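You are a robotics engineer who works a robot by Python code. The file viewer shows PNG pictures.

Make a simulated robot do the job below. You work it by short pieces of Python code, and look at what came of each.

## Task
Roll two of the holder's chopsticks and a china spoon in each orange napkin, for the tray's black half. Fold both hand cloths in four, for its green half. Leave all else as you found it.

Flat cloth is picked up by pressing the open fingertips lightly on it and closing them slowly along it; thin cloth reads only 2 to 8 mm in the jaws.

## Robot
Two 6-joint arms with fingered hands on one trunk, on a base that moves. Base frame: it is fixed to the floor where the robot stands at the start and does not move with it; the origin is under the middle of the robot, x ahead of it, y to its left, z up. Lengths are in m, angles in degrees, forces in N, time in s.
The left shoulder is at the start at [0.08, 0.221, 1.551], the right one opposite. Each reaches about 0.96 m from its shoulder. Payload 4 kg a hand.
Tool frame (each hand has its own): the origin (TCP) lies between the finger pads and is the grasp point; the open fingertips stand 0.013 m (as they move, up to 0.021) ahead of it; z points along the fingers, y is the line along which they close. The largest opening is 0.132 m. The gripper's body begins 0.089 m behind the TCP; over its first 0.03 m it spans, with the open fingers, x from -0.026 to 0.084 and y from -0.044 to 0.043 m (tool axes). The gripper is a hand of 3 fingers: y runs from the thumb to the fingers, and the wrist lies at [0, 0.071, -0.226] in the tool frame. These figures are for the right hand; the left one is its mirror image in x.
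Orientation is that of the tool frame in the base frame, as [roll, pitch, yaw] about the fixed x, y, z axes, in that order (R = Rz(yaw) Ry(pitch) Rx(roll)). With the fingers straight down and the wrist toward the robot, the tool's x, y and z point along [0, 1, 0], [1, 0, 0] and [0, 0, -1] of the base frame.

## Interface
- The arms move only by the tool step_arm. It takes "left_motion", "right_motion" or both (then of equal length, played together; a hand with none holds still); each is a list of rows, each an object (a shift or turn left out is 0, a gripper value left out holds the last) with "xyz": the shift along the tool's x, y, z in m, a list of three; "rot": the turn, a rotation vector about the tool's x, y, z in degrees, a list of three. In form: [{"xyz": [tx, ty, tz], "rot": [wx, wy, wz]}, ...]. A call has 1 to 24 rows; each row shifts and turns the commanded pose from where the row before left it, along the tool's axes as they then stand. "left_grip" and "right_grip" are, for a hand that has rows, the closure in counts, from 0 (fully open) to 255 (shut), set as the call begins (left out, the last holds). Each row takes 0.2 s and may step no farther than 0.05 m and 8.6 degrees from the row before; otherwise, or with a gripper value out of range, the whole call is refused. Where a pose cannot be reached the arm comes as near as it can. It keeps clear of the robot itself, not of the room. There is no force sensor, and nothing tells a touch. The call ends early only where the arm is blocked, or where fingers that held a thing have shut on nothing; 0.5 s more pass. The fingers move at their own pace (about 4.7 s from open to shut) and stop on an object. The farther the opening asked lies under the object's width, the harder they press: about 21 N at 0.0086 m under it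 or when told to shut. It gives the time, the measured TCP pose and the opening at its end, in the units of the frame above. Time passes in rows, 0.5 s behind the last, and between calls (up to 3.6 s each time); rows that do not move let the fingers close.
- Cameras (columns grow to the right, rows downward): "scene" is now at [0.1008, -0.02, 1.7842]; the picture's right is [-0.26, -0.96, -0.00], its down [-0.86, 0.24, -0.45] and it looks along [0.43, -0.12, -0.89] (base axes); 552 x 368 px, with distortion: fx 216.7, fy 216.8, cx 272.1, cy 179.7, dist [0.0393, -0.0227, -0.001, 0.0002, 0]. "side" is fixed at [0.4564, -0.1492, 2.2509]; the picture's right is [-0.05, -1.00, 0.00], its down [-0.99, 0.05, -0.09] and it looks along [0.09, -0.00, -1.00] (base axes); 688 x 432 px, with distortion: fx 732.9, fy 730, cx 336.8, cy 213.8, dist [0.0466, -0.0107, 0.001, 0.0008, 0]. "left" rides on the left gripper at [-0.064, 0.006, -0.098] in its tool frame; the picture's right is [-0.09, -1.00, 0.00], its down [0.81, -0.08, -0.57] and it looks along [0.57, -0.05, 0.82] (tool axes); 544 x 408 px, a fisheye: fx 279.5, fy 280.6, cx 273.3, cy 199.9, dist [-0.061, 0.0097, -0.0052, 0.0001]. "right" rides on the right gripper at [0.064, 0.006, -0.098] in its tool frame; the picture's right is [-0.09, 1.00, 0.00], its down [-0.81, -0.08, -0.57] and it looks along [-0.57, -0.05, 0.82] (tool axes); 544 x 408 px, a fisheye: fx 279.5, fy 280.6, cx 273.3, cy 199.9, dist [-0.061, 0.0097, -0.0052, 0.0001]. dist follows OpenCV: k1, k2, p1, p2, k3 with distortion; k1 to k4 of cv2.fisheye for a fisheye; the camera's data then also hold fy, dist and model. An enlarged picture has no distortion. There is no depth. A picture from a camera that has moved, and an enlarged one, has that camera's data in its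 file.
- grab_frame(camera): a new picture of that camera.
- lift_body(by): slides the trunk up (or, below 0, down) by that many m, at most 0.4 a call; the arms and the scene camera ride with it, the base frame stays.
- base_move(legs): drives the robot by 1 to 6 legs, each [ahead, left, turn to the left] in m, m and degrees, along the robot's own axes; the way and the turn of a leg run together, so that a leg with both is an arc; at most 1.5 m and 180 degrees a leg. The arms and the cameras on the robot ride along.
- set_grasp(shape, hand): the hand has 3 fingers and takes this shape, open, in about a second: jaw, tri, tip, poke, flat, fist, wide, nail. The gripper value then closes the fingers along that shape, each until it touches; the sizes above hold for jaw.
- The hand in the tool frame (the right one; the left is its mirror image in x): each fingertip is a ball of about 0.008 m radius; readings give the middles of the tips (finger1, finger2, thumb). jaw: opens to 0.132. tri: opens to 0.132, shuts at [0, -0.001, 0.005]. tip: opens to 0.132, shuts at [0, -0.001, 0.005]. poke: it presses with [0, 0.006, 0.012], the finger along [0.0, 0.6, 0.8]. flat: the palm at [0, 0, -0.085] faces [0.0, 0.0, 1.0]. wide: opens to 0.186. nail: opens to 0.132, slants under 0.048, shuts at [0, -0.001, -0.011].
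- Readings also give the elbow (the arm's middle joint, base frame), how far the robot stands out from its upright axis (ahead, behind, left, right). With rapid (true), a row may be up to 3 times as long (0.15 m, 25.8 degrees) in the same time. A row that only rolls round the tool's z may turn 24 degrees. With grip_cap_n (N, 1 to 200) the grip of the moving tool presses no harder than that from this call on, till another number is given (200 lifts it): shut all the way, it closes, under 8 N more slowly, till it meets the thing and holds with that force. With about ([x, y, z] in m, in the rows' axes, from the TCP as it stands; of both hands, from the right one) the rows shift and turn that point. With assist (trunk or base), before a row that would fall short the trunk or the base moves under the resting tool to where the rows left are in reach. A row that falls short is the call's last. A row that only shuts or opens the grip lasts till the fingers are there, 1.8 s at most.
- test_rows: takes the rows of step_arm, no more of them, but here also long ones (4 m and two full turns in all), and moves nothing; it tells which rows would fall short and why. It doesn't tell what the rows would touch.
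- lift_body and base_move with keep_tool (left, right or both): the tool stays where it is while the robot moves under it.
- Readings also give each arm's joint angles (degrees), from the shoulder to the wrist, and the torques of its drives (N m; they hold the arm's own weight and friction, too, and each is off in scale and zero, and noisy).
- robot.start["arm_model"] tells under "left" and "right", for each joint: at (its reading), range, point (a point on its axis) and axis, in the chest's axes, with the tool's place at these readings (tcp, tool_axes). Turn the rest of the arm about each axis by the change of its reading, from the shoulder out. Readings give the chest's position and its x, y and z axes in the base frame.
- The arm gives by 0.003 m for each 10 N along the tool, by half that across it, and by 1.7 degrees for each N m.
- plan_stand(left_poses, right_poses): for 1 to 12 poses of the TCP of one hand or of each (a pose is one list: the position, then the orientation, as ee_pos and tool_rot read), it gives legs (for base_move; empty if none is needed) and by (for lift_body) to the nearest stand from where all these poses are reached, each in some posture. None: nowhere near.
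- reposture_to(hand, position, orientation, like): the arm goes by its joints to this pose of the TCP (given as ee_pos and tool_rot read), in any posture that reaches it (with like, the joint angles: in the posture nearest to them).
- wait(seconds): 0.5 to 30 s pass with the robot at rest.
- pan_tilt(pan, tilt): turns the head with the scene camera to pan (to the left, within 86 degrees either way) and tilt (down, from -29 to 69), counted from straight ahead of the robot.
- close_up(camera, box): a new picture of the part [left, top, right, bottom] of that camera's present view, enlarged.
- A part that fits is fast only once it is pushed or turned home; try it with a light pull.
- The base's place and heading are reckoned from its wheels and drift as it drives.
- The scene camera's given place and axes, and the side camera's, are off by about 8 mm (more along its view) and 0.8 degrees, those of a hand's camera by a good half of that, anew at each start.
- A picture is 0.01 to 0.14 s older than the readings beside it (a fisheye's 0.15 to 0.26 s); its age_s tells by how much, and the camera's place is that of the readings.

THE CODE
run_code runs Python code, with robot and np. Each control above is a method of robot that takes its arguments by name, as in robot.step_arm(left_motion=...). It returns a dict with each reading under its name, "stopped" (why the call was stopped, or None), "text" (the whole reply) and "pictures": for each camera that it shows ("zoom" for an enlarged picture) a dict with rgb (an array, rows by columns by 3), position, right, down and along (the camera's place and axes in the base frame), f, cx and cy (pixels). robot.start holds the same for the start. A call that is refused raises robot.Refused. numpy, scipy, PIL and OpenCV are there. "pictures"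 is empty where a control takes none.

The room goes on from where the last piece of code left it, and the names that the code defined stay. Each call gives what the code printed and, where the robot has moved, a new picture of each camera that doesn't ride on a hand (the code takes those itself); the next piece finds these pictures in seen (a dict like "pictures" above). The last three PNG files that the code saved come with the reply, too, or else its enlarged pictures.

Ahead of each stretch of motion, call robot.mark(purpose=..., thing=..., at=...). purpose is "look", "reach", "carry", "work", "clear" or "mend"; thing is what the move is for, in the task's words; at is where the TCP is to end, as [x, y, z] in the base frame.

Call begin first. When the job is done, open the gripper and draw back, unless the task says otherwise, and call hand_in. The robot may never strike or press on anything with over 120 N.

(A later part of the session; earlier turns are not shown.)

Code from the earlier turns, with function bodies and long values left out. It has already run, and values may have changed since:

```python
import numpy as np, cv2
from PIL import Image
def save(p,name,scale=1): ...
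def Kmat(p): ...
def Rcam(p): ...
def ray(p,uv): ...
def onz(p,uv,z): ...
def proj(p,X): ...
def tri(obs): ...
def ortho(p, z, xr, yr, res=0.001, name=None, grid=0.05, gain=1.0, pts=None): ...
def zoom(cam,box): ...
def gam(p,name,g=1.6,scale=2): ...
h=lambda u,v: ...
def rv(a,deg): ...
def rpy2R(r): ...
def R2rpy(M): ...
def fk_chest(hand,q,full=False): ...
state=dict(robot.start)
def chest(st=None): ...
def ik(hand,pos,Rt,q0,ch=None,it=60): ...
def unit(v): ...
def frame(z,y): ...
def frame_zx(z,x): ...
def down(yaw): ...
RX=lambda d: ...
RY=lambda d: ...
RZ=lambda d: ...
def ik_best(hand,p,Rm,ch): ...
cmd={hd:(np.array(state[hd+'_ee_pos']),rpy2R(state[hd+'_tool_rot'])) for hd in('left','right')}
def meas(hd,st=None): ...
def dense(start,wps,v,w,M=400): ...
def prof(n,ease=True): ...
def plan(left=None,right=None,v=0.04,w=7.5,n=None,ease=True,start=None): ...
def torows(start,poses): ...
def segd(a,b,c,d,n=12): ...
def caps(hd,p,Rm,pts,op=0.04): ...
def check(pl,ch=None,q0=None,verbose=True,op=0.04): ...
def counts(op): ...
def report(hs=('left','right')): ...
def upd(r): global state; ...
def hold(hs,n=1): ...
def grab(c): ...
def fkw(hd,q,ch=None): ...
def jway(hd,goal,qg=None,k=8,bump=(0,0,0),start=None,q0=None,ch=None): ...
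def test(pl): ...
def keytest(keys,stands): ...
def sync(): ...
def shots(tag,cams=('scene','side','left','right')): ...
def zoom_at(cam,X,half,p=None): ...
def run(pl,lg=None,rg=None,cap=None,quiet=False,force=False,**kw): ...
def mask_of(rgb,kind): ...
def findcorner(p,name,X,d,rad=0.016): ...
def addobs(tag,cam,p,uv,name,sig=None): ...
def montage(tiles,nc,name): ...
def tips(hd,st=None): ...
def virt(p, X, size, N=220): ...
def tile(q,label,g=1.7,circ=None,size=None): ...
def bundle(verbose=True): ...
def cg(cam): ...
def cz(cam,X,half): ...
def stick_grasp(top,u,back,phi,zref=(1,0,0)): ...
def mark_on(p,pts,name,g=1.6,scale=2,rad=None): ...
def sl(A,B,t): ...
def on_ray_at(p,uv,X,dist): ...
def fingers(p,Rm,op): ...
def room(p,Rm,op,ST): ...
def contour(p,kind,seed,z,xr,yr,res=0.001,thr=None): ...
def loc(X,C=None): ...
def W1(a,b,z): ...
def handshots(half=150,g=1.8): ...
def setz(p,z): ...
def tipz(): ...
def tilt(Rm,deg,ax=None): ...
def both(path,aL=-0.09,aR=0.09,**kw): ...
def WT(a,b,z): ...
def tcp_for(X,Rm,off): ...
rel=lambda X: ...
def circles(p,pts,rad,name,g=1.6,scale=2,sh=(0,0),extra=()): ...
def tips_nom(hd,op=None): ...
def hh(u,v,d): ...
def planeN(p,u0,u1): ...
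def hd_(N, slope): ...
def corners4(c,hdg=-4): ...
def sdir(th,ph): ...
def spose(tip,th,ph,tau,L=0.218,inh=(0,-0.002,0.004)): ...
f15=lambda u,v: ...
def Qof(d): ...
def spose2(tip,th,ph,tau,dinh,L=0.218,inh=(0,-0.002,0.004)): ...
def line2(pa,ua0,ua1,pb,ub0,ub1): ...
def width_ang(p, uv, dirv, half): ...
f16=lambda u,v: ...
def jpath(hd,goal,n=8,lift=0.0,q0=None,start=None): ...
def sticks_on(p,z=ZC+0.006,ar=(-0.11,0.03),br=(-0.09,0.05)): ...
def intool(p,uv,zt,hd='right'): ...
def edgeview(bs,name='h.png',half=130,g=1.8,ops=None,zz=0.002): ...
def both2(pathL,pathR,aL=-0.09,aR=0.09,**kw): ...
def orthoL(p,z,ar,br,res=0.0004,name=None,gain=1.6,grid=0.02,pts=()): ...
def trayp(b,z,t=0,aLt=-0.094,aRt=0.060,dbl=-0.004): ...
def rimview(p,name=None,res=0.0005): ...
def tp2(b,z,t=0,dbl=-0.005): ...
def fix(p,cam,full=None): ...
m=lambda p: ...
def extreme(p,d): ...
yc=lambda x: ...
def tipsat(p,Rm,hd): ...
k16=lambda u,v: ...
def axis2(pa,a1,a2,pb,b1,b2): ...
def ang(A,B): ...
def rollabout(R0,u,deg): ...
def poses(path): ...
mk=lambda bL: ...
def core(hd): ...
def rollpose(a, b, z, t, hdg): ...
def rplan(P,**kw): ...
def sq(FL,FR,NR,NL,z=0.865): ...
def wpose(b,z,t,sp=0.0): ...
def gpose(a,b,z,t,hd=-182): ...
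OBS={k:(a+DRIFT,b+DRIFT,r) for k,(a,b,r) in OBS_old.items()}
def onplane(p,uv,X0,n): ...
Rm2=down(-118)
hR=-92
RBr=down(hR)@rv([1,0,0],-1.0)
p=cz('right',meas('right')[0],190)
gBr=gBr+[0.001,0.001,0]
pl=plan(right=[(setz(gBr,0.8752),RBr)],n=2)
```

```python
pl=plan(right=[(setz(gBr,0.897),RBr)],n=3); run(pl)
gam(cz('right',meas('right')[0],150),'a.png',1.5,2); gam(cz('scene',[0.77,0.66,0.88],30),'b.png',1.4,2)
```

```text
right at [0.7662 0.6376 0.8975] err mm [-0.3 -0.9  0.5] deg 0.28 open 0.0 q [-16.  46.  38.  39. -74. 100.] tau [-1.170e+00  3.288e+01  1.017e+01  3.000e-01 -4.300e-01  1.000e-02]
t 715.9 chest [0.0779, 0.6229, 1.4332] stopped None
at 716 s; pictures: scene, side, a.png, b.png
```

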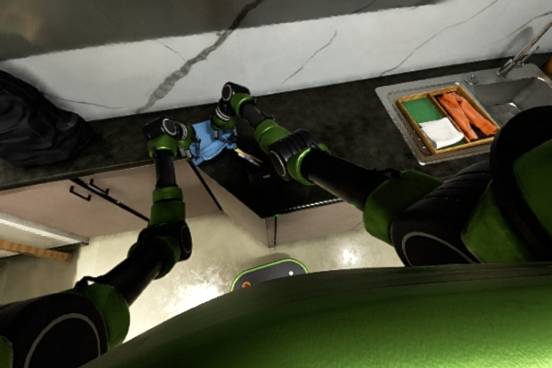

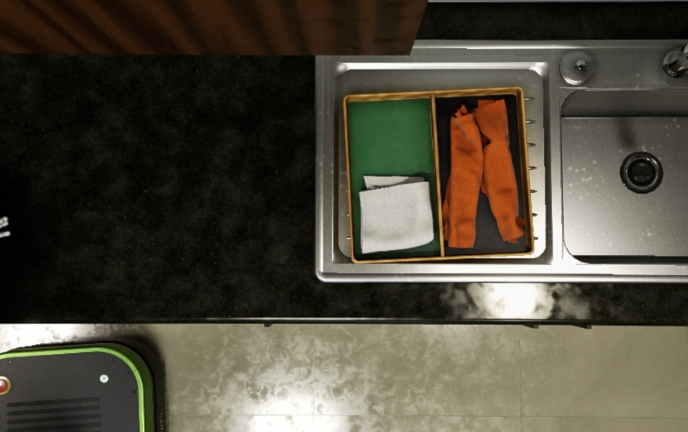

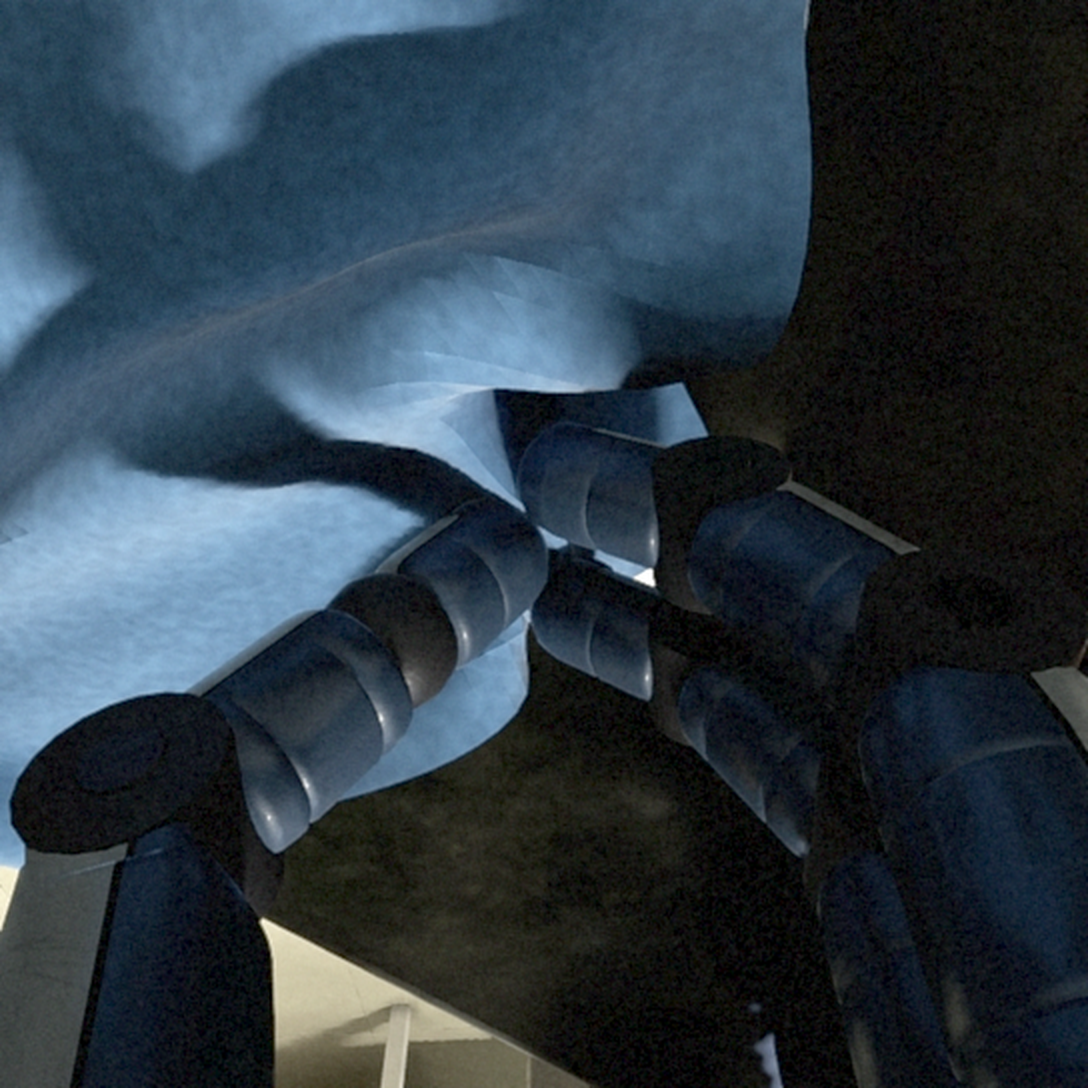

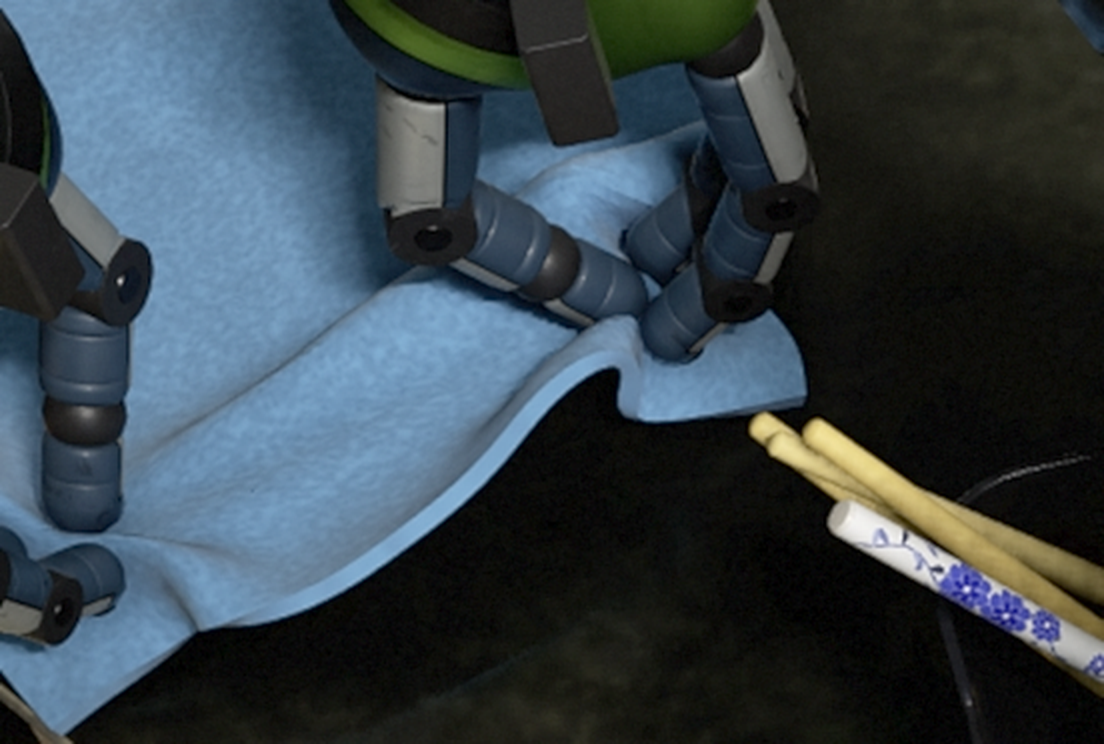

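```python
za=cz('right',meas('right')[0],150); zb=cz('scene',[0.77,0.66,0.88],30)
print(tri([(zb,h(775,312)),(za,h(683,383))])); print(tri([(zb,h(612,358)),(za,h(527,690))]))
print(onz(zb,h(806,405),0.866),onz(zb,h(806,405),0.885)); print(tips('right'))
zc=cz('scene',meas('right')[0],11); gam(zc,'a.png',1.4,2)
gam(cz('right',meas('right')[0],50),'b.png',1.7,2)
```

```text
(array([0.77741689, 0.61349784, 0.86021952]), [0.0013, 0.0013])
(array([0.74544456, 0.64886367, 0.89865925]), [0.002, 0.002])
[0.74443466 0.61058494 0.866     ] [0.73046124 0.61060864 0.885     ]
[[0.77760749 0.634971   0.89112994]
 [0.75422927 0.63598733 0.89242842]
 [0.76601658 0.64845534 0.89314822]]
at 716 s; pictures: a.png, b.png
```

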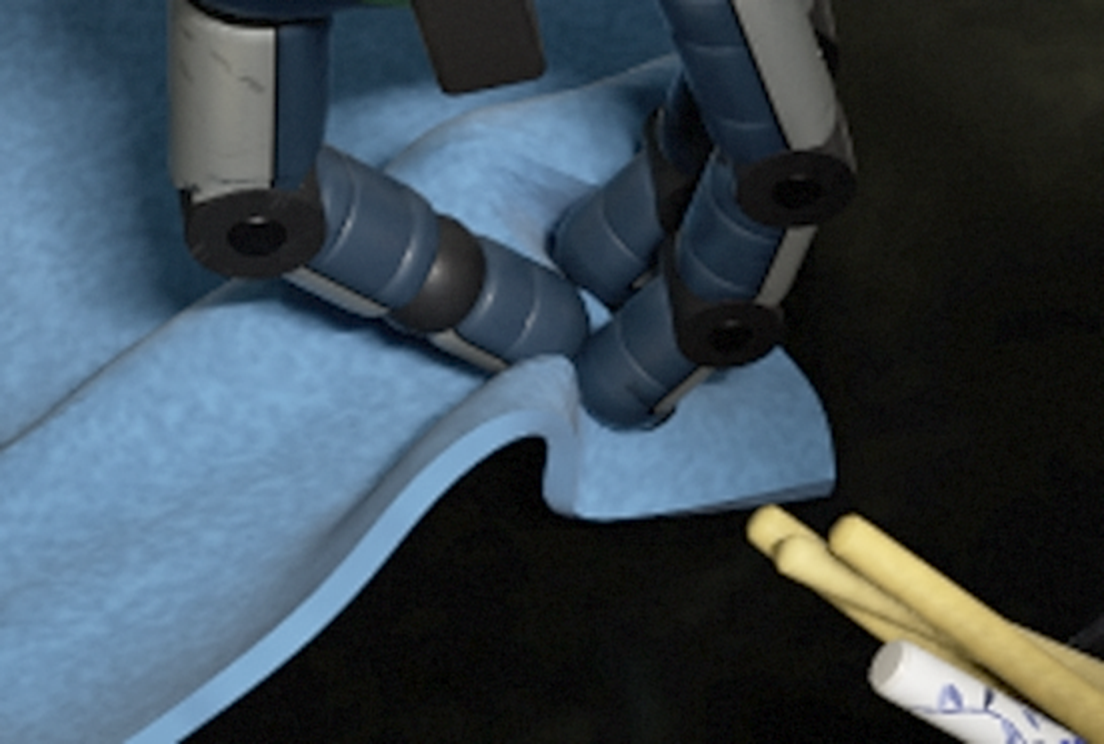

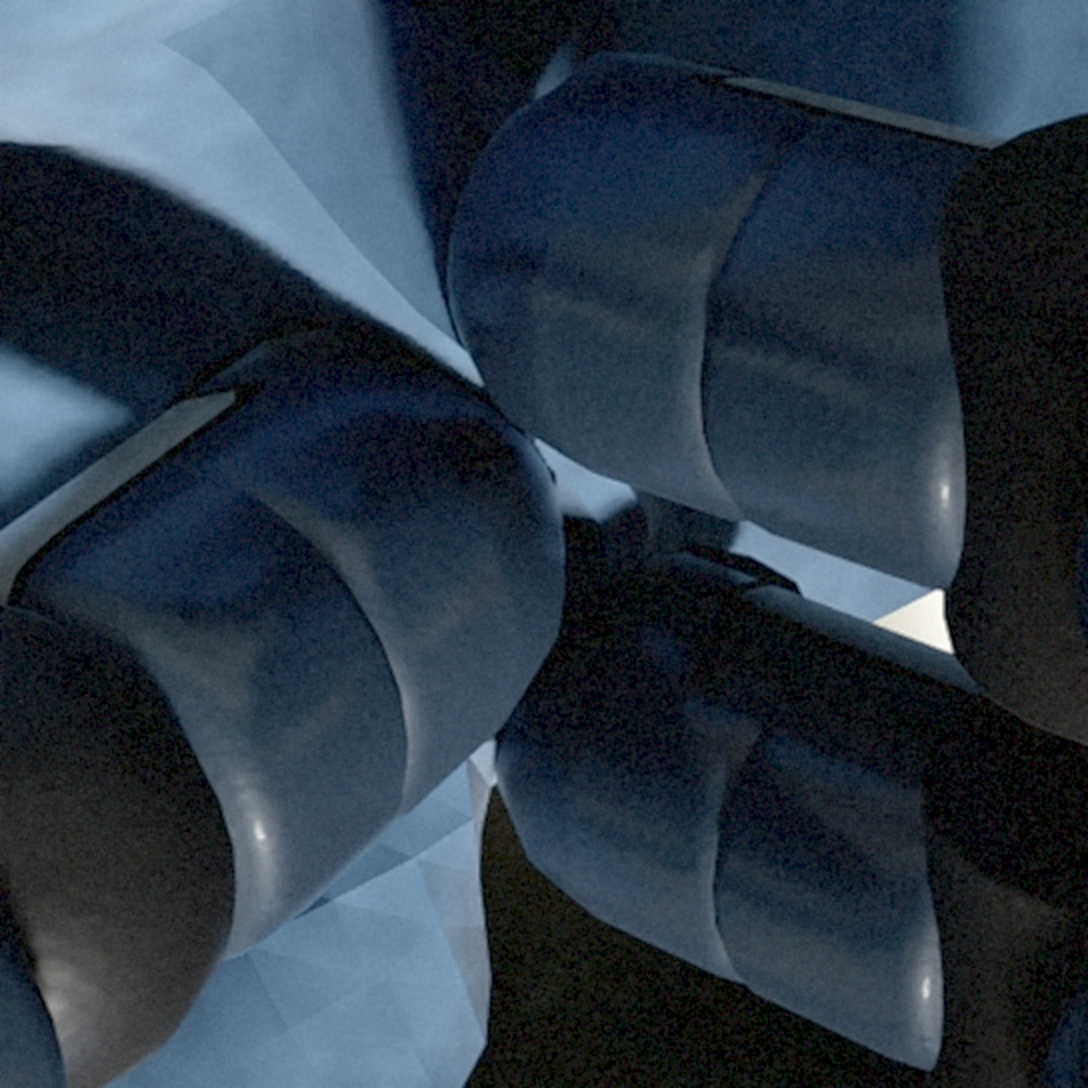

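```python
def bpose(x,y,z,t=0,hd=0,sp=0.068,dzR=0):
    Rz=rv([0,0,1],hd); m=np.array([x,y,z]); T=rv(Rz@[0,1,0],-t)
    return {'left':(m+Rz@[0.004,sp,0],T@down(137+hd)),'right':(m+Rz@[-0.004,-sp,dzR],T@down(-115+hd))}
robot.mark(purpose='carry',thing='blue hand cloth to the free counter',at=[0.60,0.05,0.90])
pL,QL=cmd['left']; pR,QR=cmd['right']
B1=bpose(0.775,0.675,1.115,0,0)
wl=[(pL+[0.006,-0.003,0.03],QL),(np.array([0.765,0.762,1.0]),sl(QL,B1['left'][1],0.6)),B1['left']]
wr=[(pR+[0.002,0.001,0.03],QR),(np.array([0.772,0.626,1.0]),sl(QR,B1['right'][1],0.6)),B1['right']]
pl=plan(left=wl,right=wr,v=0.02); check(pl,op=0.01)
print(np.round([np.linalg.norm(a[0]-b[0]) for a,b in zip(pl['left'],pl['right'])],4))
```

```text
left 14 rows; ik err 0.0000 0.0 qmin [ -5.  24.  77.  23. -92. 143.] qmax [ -2.  41.  85.  23. -67. 150.] end [ -5.  41.  85.  23. -92. 150.] dq 2.0
   near: {}
right 14 rows; ik err 0.0000 0.0 qmin [-16.  42.  37.  30. -93. 100.] qmax [-14.  47.  76.  39. -74. 138.] end [-14.  45.  76.  30. -93. 138.] dq 5.0
   near: {}
   arm-arm 0.043 ('palm', 'palm', 8)
[0.144  0.1416 0.1391 0.1378 0.1372 0.1369 0.1365 0.1361 0.1359 0.1358
 0.1359 0.136  0.1362 0.1362]
at 716 s; pictures: none, as the robot has not moved
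```

```python
run(pl)
zb=cz('scene',[0.78,0.675,1.0],60); gam(zb,'a.png',1.3,2); handshots(204,g=1.4)
```

```text
left at [0.7796 0.7426 1.1153] err mm [ 0.6 -0.4  0.3] deg 0.22 open 0.0009 q [ -5.  40.  86.  23. -92. 150.] tau [-2.000e-02  1.953e+01  8.650e+00  3.900e-01  6.000e-01  1.000e-02]
right at [0.7703 0.6059 1.1153] err mm [-0.7 -1.1  0.3] deg 0.25 open 0.0 q [-14.  45.  77.  30. -94. 138.] tau [-1.77 32.65 10.    0.32  0.15 -0.04]
t 719.8 chest [0.0784, 0.6228, 1.4332] stopped None
at 721 s; pictures: scene, side, a.png, h.png
```

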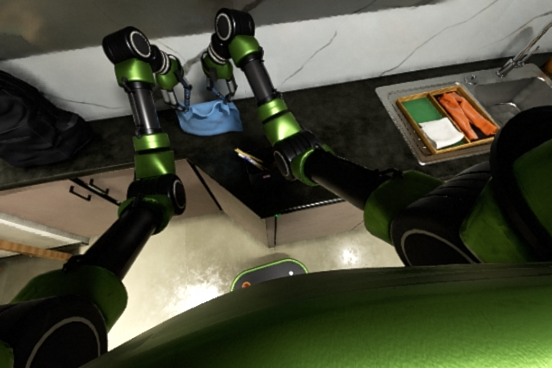

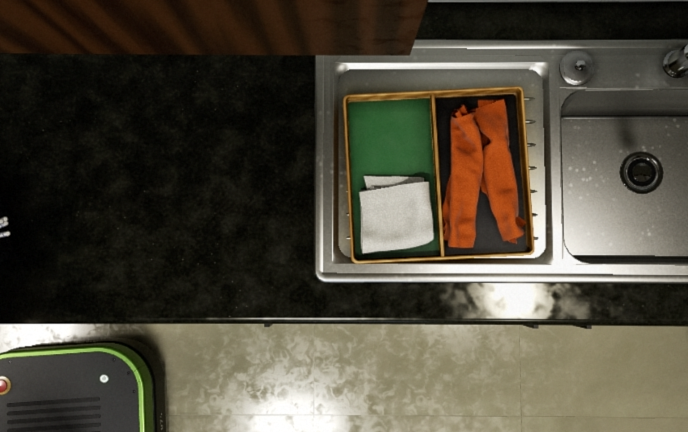

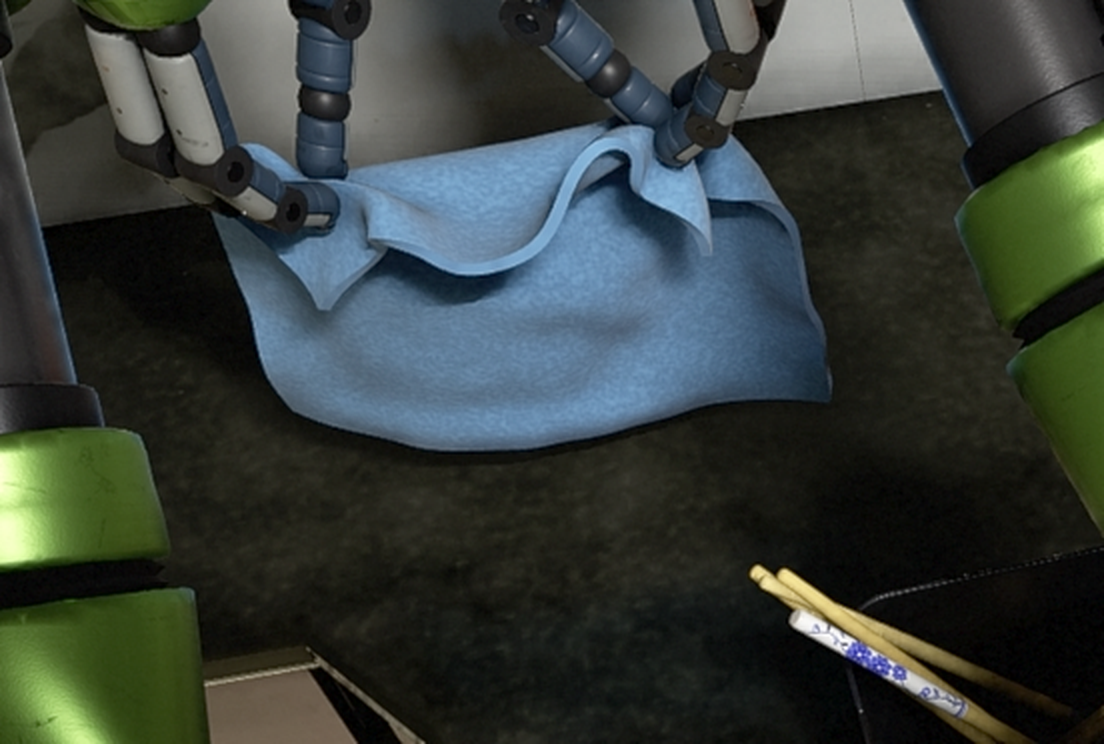

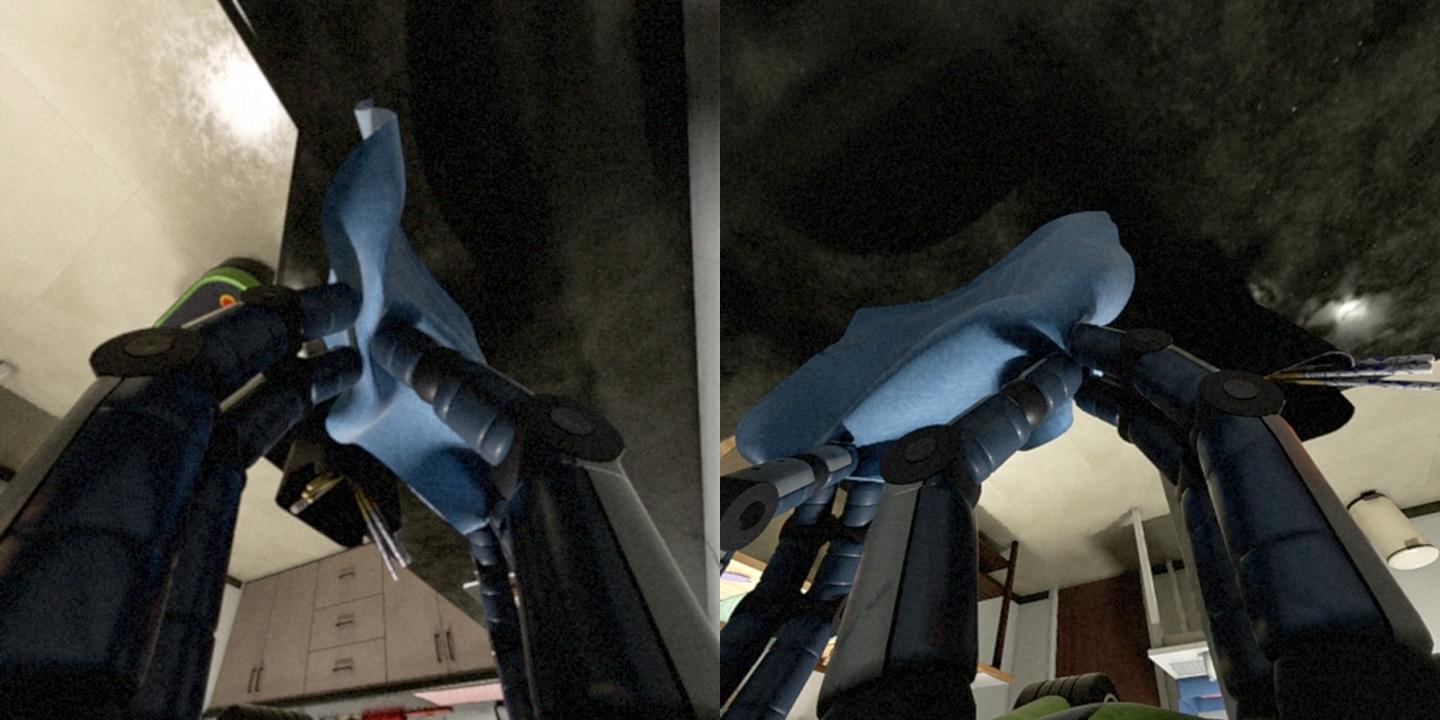

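```python
cp,cR=chest(); dB=np.array([-0.028,-0.55,0])
for s in (0.2,0.4,0.6): check({'left':[(cmd['left'][0]+dB*s,cmd['left'][1])]},ch=(cp+dB*s,cR),op=0.01)
r=upd(robot.base_move(legs=[[-0.022,-0.54,0]])); print(r['stopped'], state['robot x, y, heading']); sync(); report()
pc=cz('scene',WT(0,0.08,0),90); psd=cz('side',WT(0,0.08,0),150)
Image.fromarray(np.hstack([rimview(pc),rimview(psd)])).save('a.png')
Xh=(meas('left')[0]+meas('right')[0])/2-[0,0,0.12]
zc=cz('scene',Xh,55); zs=cz('side',Xh,120); gam(zc,'b.png',1.4,2); gam(zs,'c.png',1.4,2)
```

```text
left 1 rows; ik err 0.0000 0.0 qmin [ -5.  41.  85.  23. -92. 150.] qmax [ -5.  41.  85.  23. -92. 150.] end [ -5.  41.  85.  23. -92. 150.] dq 0
   near: {}
left 1 rows; ik err 0.0000 0.0 qmin [ -5.  41.  85.  23. -92. 150.] qmax [ -5.  41.  85.  23. -92. 150.] end [ -5.  41.  85.  23. -92. 150.] dq 0
   near: {}
left 1 rows; ik err 0.0000 0.0 qmin [ -5.  41.  85.  23. -92. 150.] qmax [ -5.  41.  85.  23. -92. 150.] end [ -5.  41.  85.  23. -92. 150.] dq 0
   near: {}
None [0.0454, 0.0776, -1.0]
left at [0.7536 0.1883 1.1149] err mm [0. 0. 0.] deg 0.00 open 0.0009 q [ -5.  40.  86.  23. -92. 150.] tau [-0.87 19.6   8.28  0.38  0.56  0.19]
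right at [0.7435 0.0518 1.1153] err mm [0. 0. 0.] deg 0.00 open 0.0 q [-14.  45.  77.  30. -94. 138.] tau [-1.040e+00  3.199e+01  1.018e+01  2.700e-01 -2.000e-02  6.000e-02]
t 726.1 chest [0.0513, 0.0752, 1.4332] stopped None
at 728 s; pictures: scene, side, a.png, b.png, c.png
```

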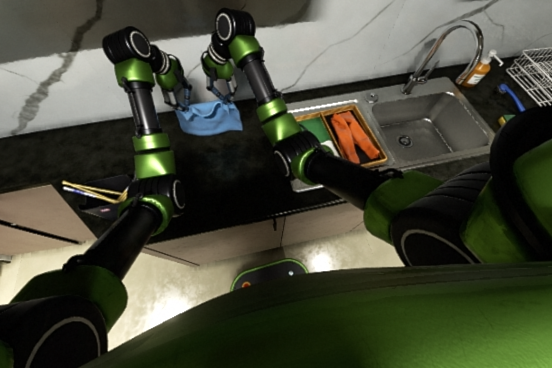

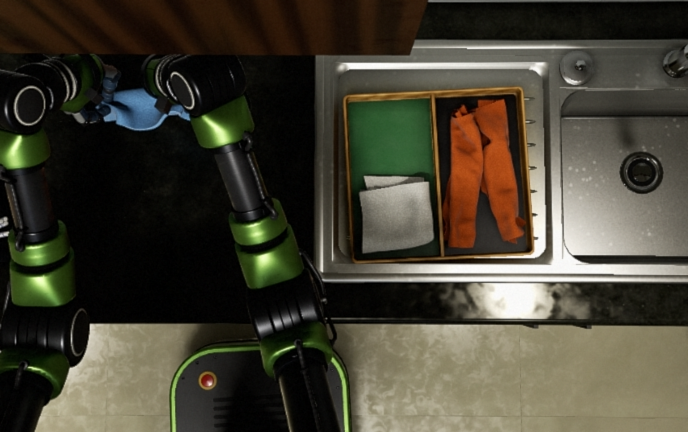

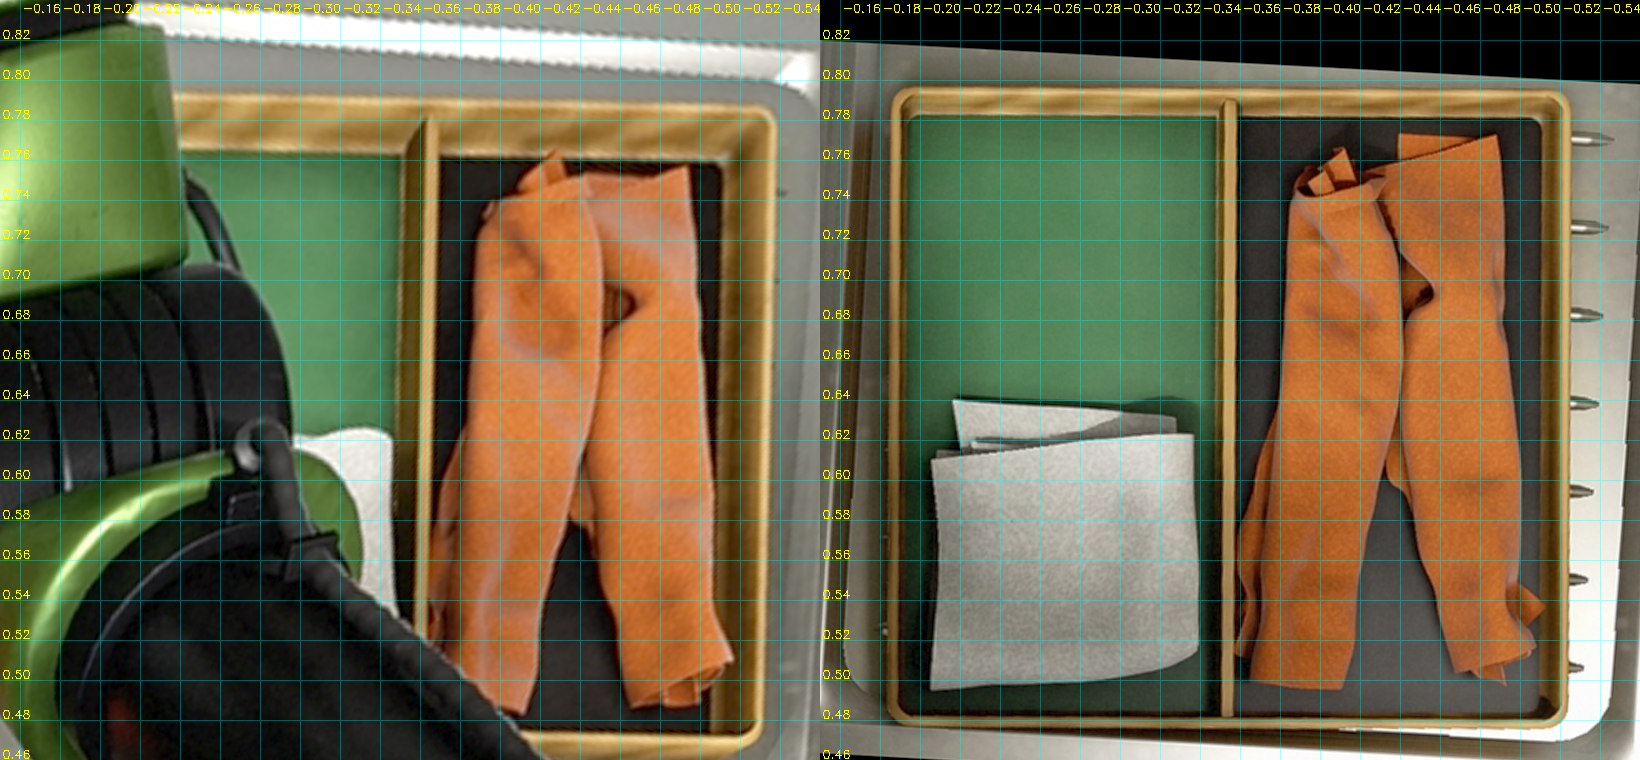

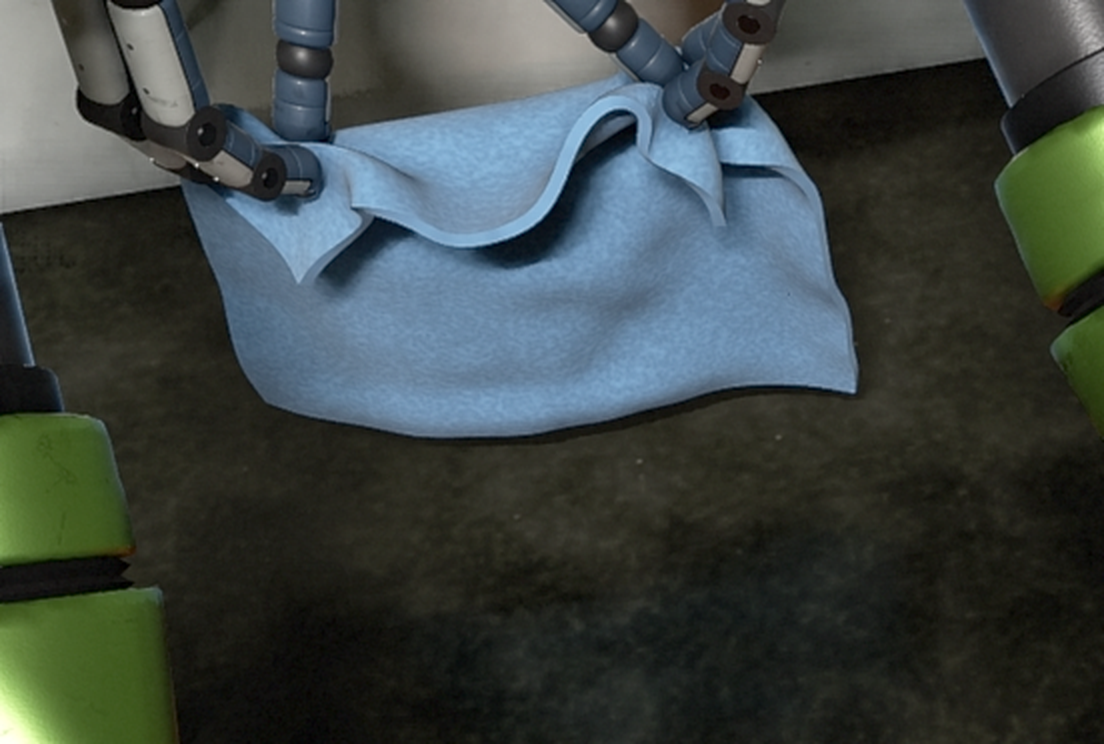

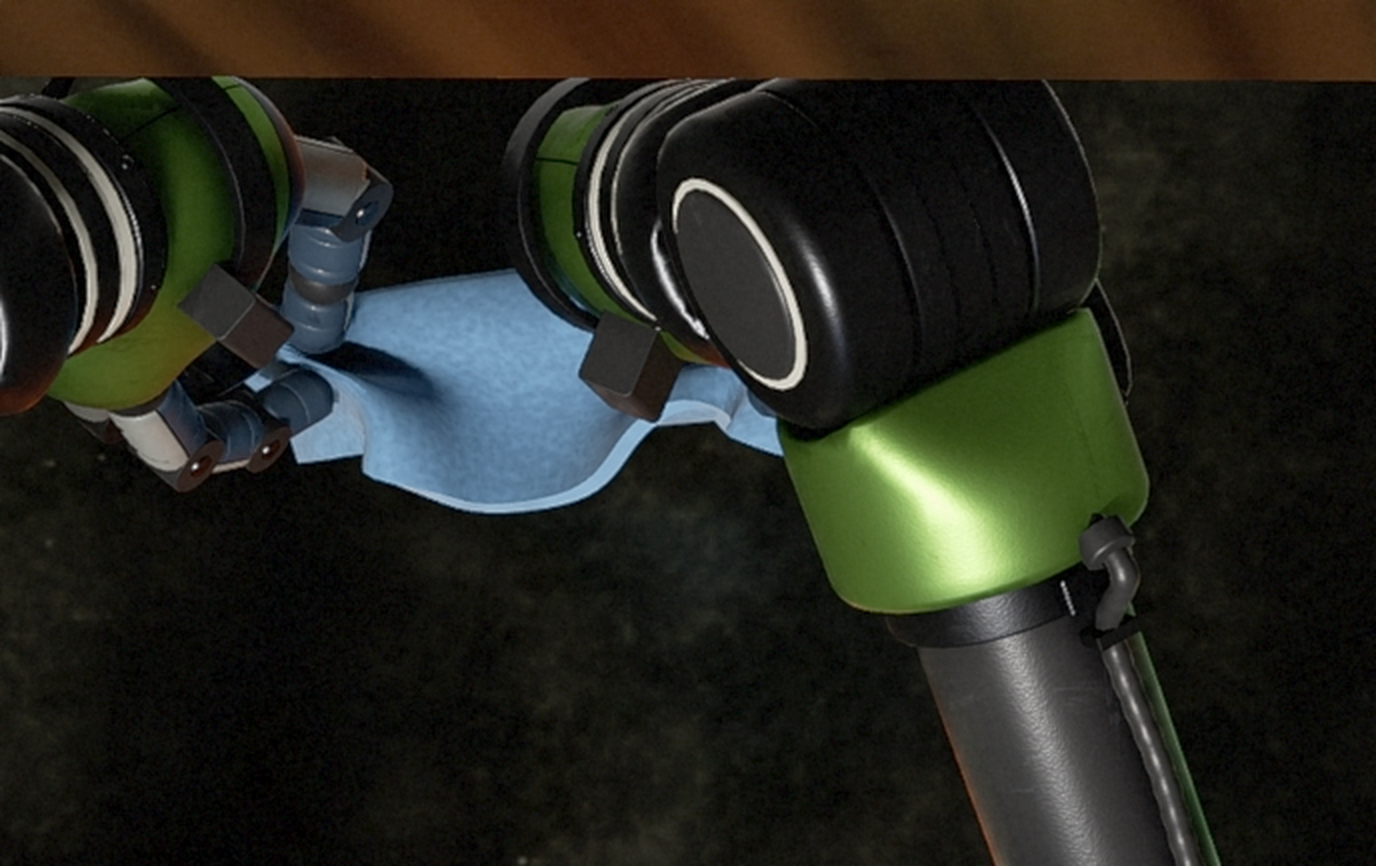

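```python
DRIFT=np.array([-0.006,-0.0165,0]); TB=np.array([0.625,-0.447,0.867]); t1=np.array([np.cos(np.radians(-0.5)),np.sin(np.radians(-0.5)),0]); t2=np.array([-t1[1],t1[0],0])
OBS={k:(a+[-0.003,-0.01,0],b+[-0.003,-0.01,0],r) for k,(a,b,r) in OBS.items()}
yB=0.095
S1=[bpose(0.68,0.108,1.108,0,-0.5),bpose(0.605,yB,1.095,0,-0.5),bpose(0.603,yB,1.083,0,-0.5),bpose(0.625,yB,1.064,0,-0.5),bpose(0.665,yB,1.032,0,-0.5),bpose(0.71,yB,0.99,0,-0.5),bpose(0.742,yB,0.955,0,-0.5)]
pl=rplan(S1,v=0.018); check(pl,op=0.01)
print(tri([(zc,h(301,284)),(zs,h(297,462))]))
```

```text
left 22 rows; ik err 0.0000 0.0 qmin [ -10.   20.   72.   20. -101.  144.] qmax [ -5.  40. 115.  23. -71. 158.] end [ -7.  32.  72.  23. -71. 144.] dq 4.0
   near: {}
right 22 rows; ik err 0.0000 0.0 qmin [ -15.   23.   65.   30. -104.  125.] qmax [-12.  44. 110.  32. -77. 145.] end [-12.  36.  65.  32. -77. 125.] dq 5.0
   near: {}
   arm-arm 0.044 ('palm', 'palm', 10)
(array([0.72528182, 0.20052329, 1.07669211]), [0.005, 0.005])
at 728 s; pictures: none, as the robot has not moved
```

```python
zl=cz('left',[0.76,0.23,0.92],70); zr=cz('right',[0.76,0.0,0.92],70); gam(zl,'a.png',1.5,2); gam(zr,'b.png',1.5,2)
for z in(0.87,0.885,0.90): print(z,onz(zc,h(268,402),z),onz(zc,h(857,392),z),onz(zc,h(480,437),z))
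```

```text
0.87 [0.86722912 0.26600565 0.87      ] [0.79672108 0.00996144 0.87      ] [0.82012443 0.17717535 0.87      ]
0.885 [0.85327604 0.26206772 0.885     ] [0.78411808 0.01092625 0.885     ] [0.80707331 0.17493835 0.885     ]
0.9 [0.83932296 0.2581298  0.9       ] [0.77151509 0.01189107 0.9       ] [0.79402219 0.17270134 0.9       ]
at 728 s; pictures: a.png, b.png
```

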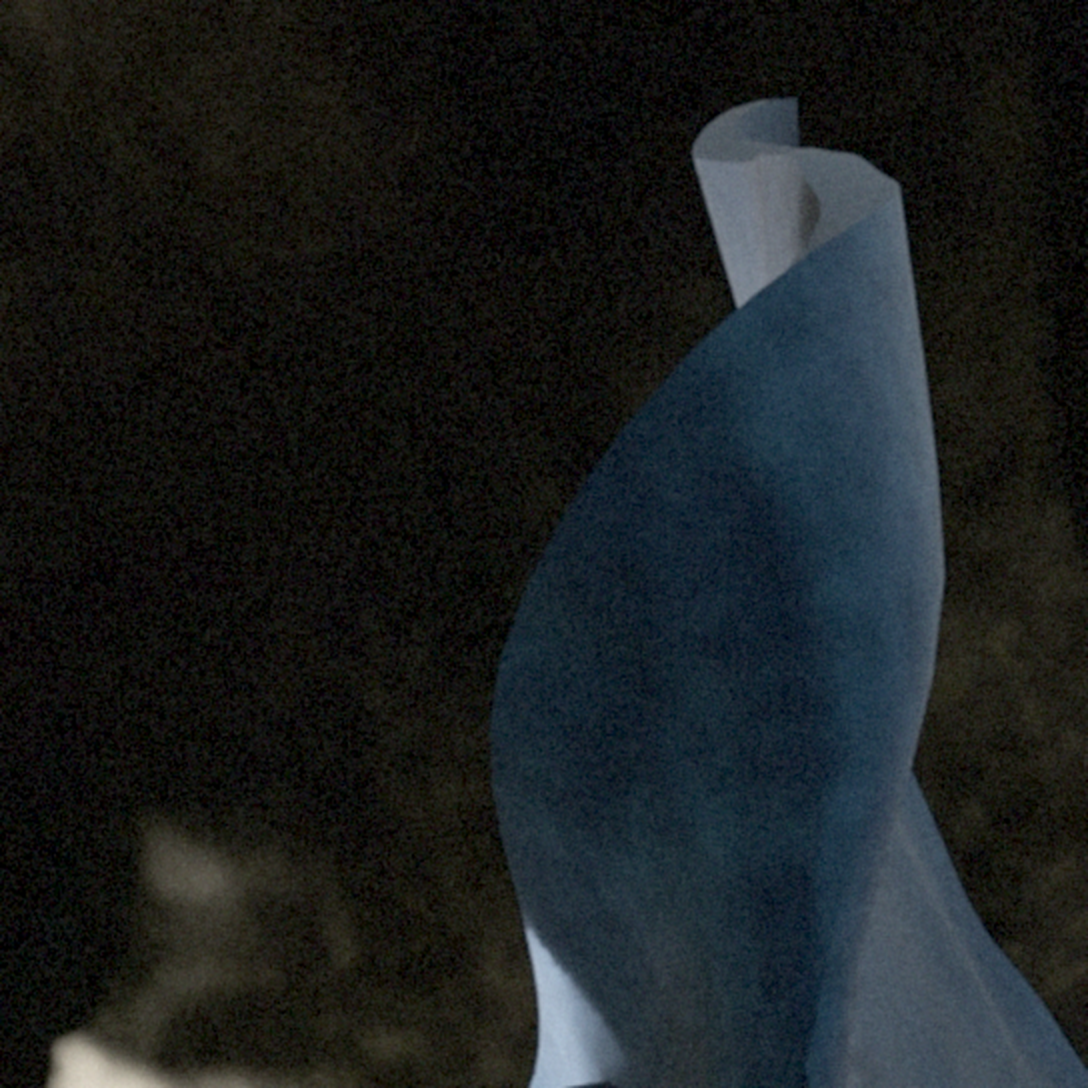

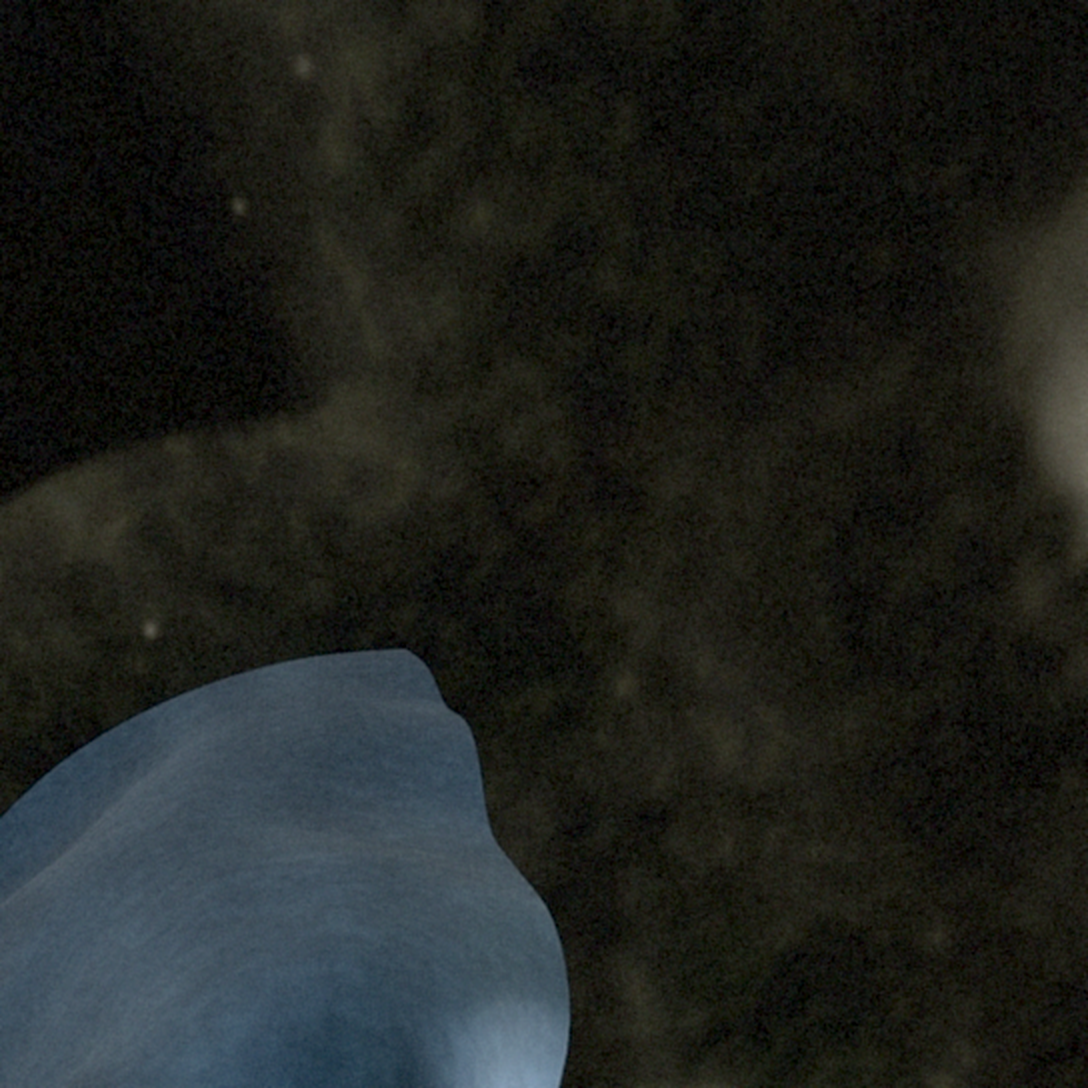

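```python
print(tri([(zc,h(268,402)),(zl,h(797,97))])); print(tri([(zc,h(857,392)),(zr,h(405,650))])); print(tri([(zc,h(268,402)),(zl,h(693,155))]))
```

```text
(array([0.81211104, 0.24883477, 0.92954145]), [0.0016, 0.0016])
(array([0.76924147, 0.01110738, 0.90270712]), [0.001, 0.001])
(array([0.79857841, 0.24825168, 0.94359742]), [0.0016, 0.0016])
at 728 s; pictures: none, as the robot has not moved
```

```python
robot.mark(purpose='work',thing='blue hand cloth, lay it flat',at=[0.55,0.03,0.88])
yB=0.10
S1=[bpose(0.745,0.115,1.085,0,-1.5),bpose(0.715,0.11,1.048,0,-2),bpose(0.668,0.105,1.003,0,-3),bpose(0.618,yB,0.96,0,-3),bpose(0.568,yB,0.93,0,-3),bpose(0.535,yB,0.92,0,-3)]
pl=rplan(S1,v=0.02); check(pl,op=0.01); run(pl)
Xh=np.array([0.62,0.10,0.87])
zc=cz('scene',[0.56,0.10,0.88],55); zs=cz('side',Xh,140); gam(zc,'b.png',1.4,2); gam(zs,'c.png',1.4,2); handshots(204,g=1.4)
```

```text
left 18 rows; ik err 0.0000 0.0 qmin [-11.   0.  84.  21. -91. 147.] qmax [ -5.  40. 111.  23. -77. 150.] end [-11.   0. 111.  21. -77. 148.] dq 3.0
   near: {}
right 18 rows; ik err 0.0000 0.0 qmin [-18.   3.  76.  27. -92. 137.] qmax [-14.  45. 108.  30. -81. 138.] end [-18.   3. 108.  27. -81. 138.] dq 3.0
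   near: {}
   arm-arm 0.044 ('palm', 'palm', 8)
left at [0.542  0.1657 0.9205] err mm [-0.6 -2.   0.5] deg 0.28 open 0.0009 q [-11.  -0. 112.  21. -78. 148.] tau [-0.91  7.76  8.94  0.35  0.43  0.1 ]
right at [0.5267 0.0304 0.9196] err mm [-0.7 -1.9 -0.4] deg 0.22 open 0.0 q [-19.   3. 108.  27. -81. 138.] tau [-1.95 15.42 11.43  0.39 -0.13  0.08]
t 732.1 chest [0.0485, 0.0725, 1.4332] stopped None
at 732 s; pictures: scene, side, b.png, c.png, h.png
```

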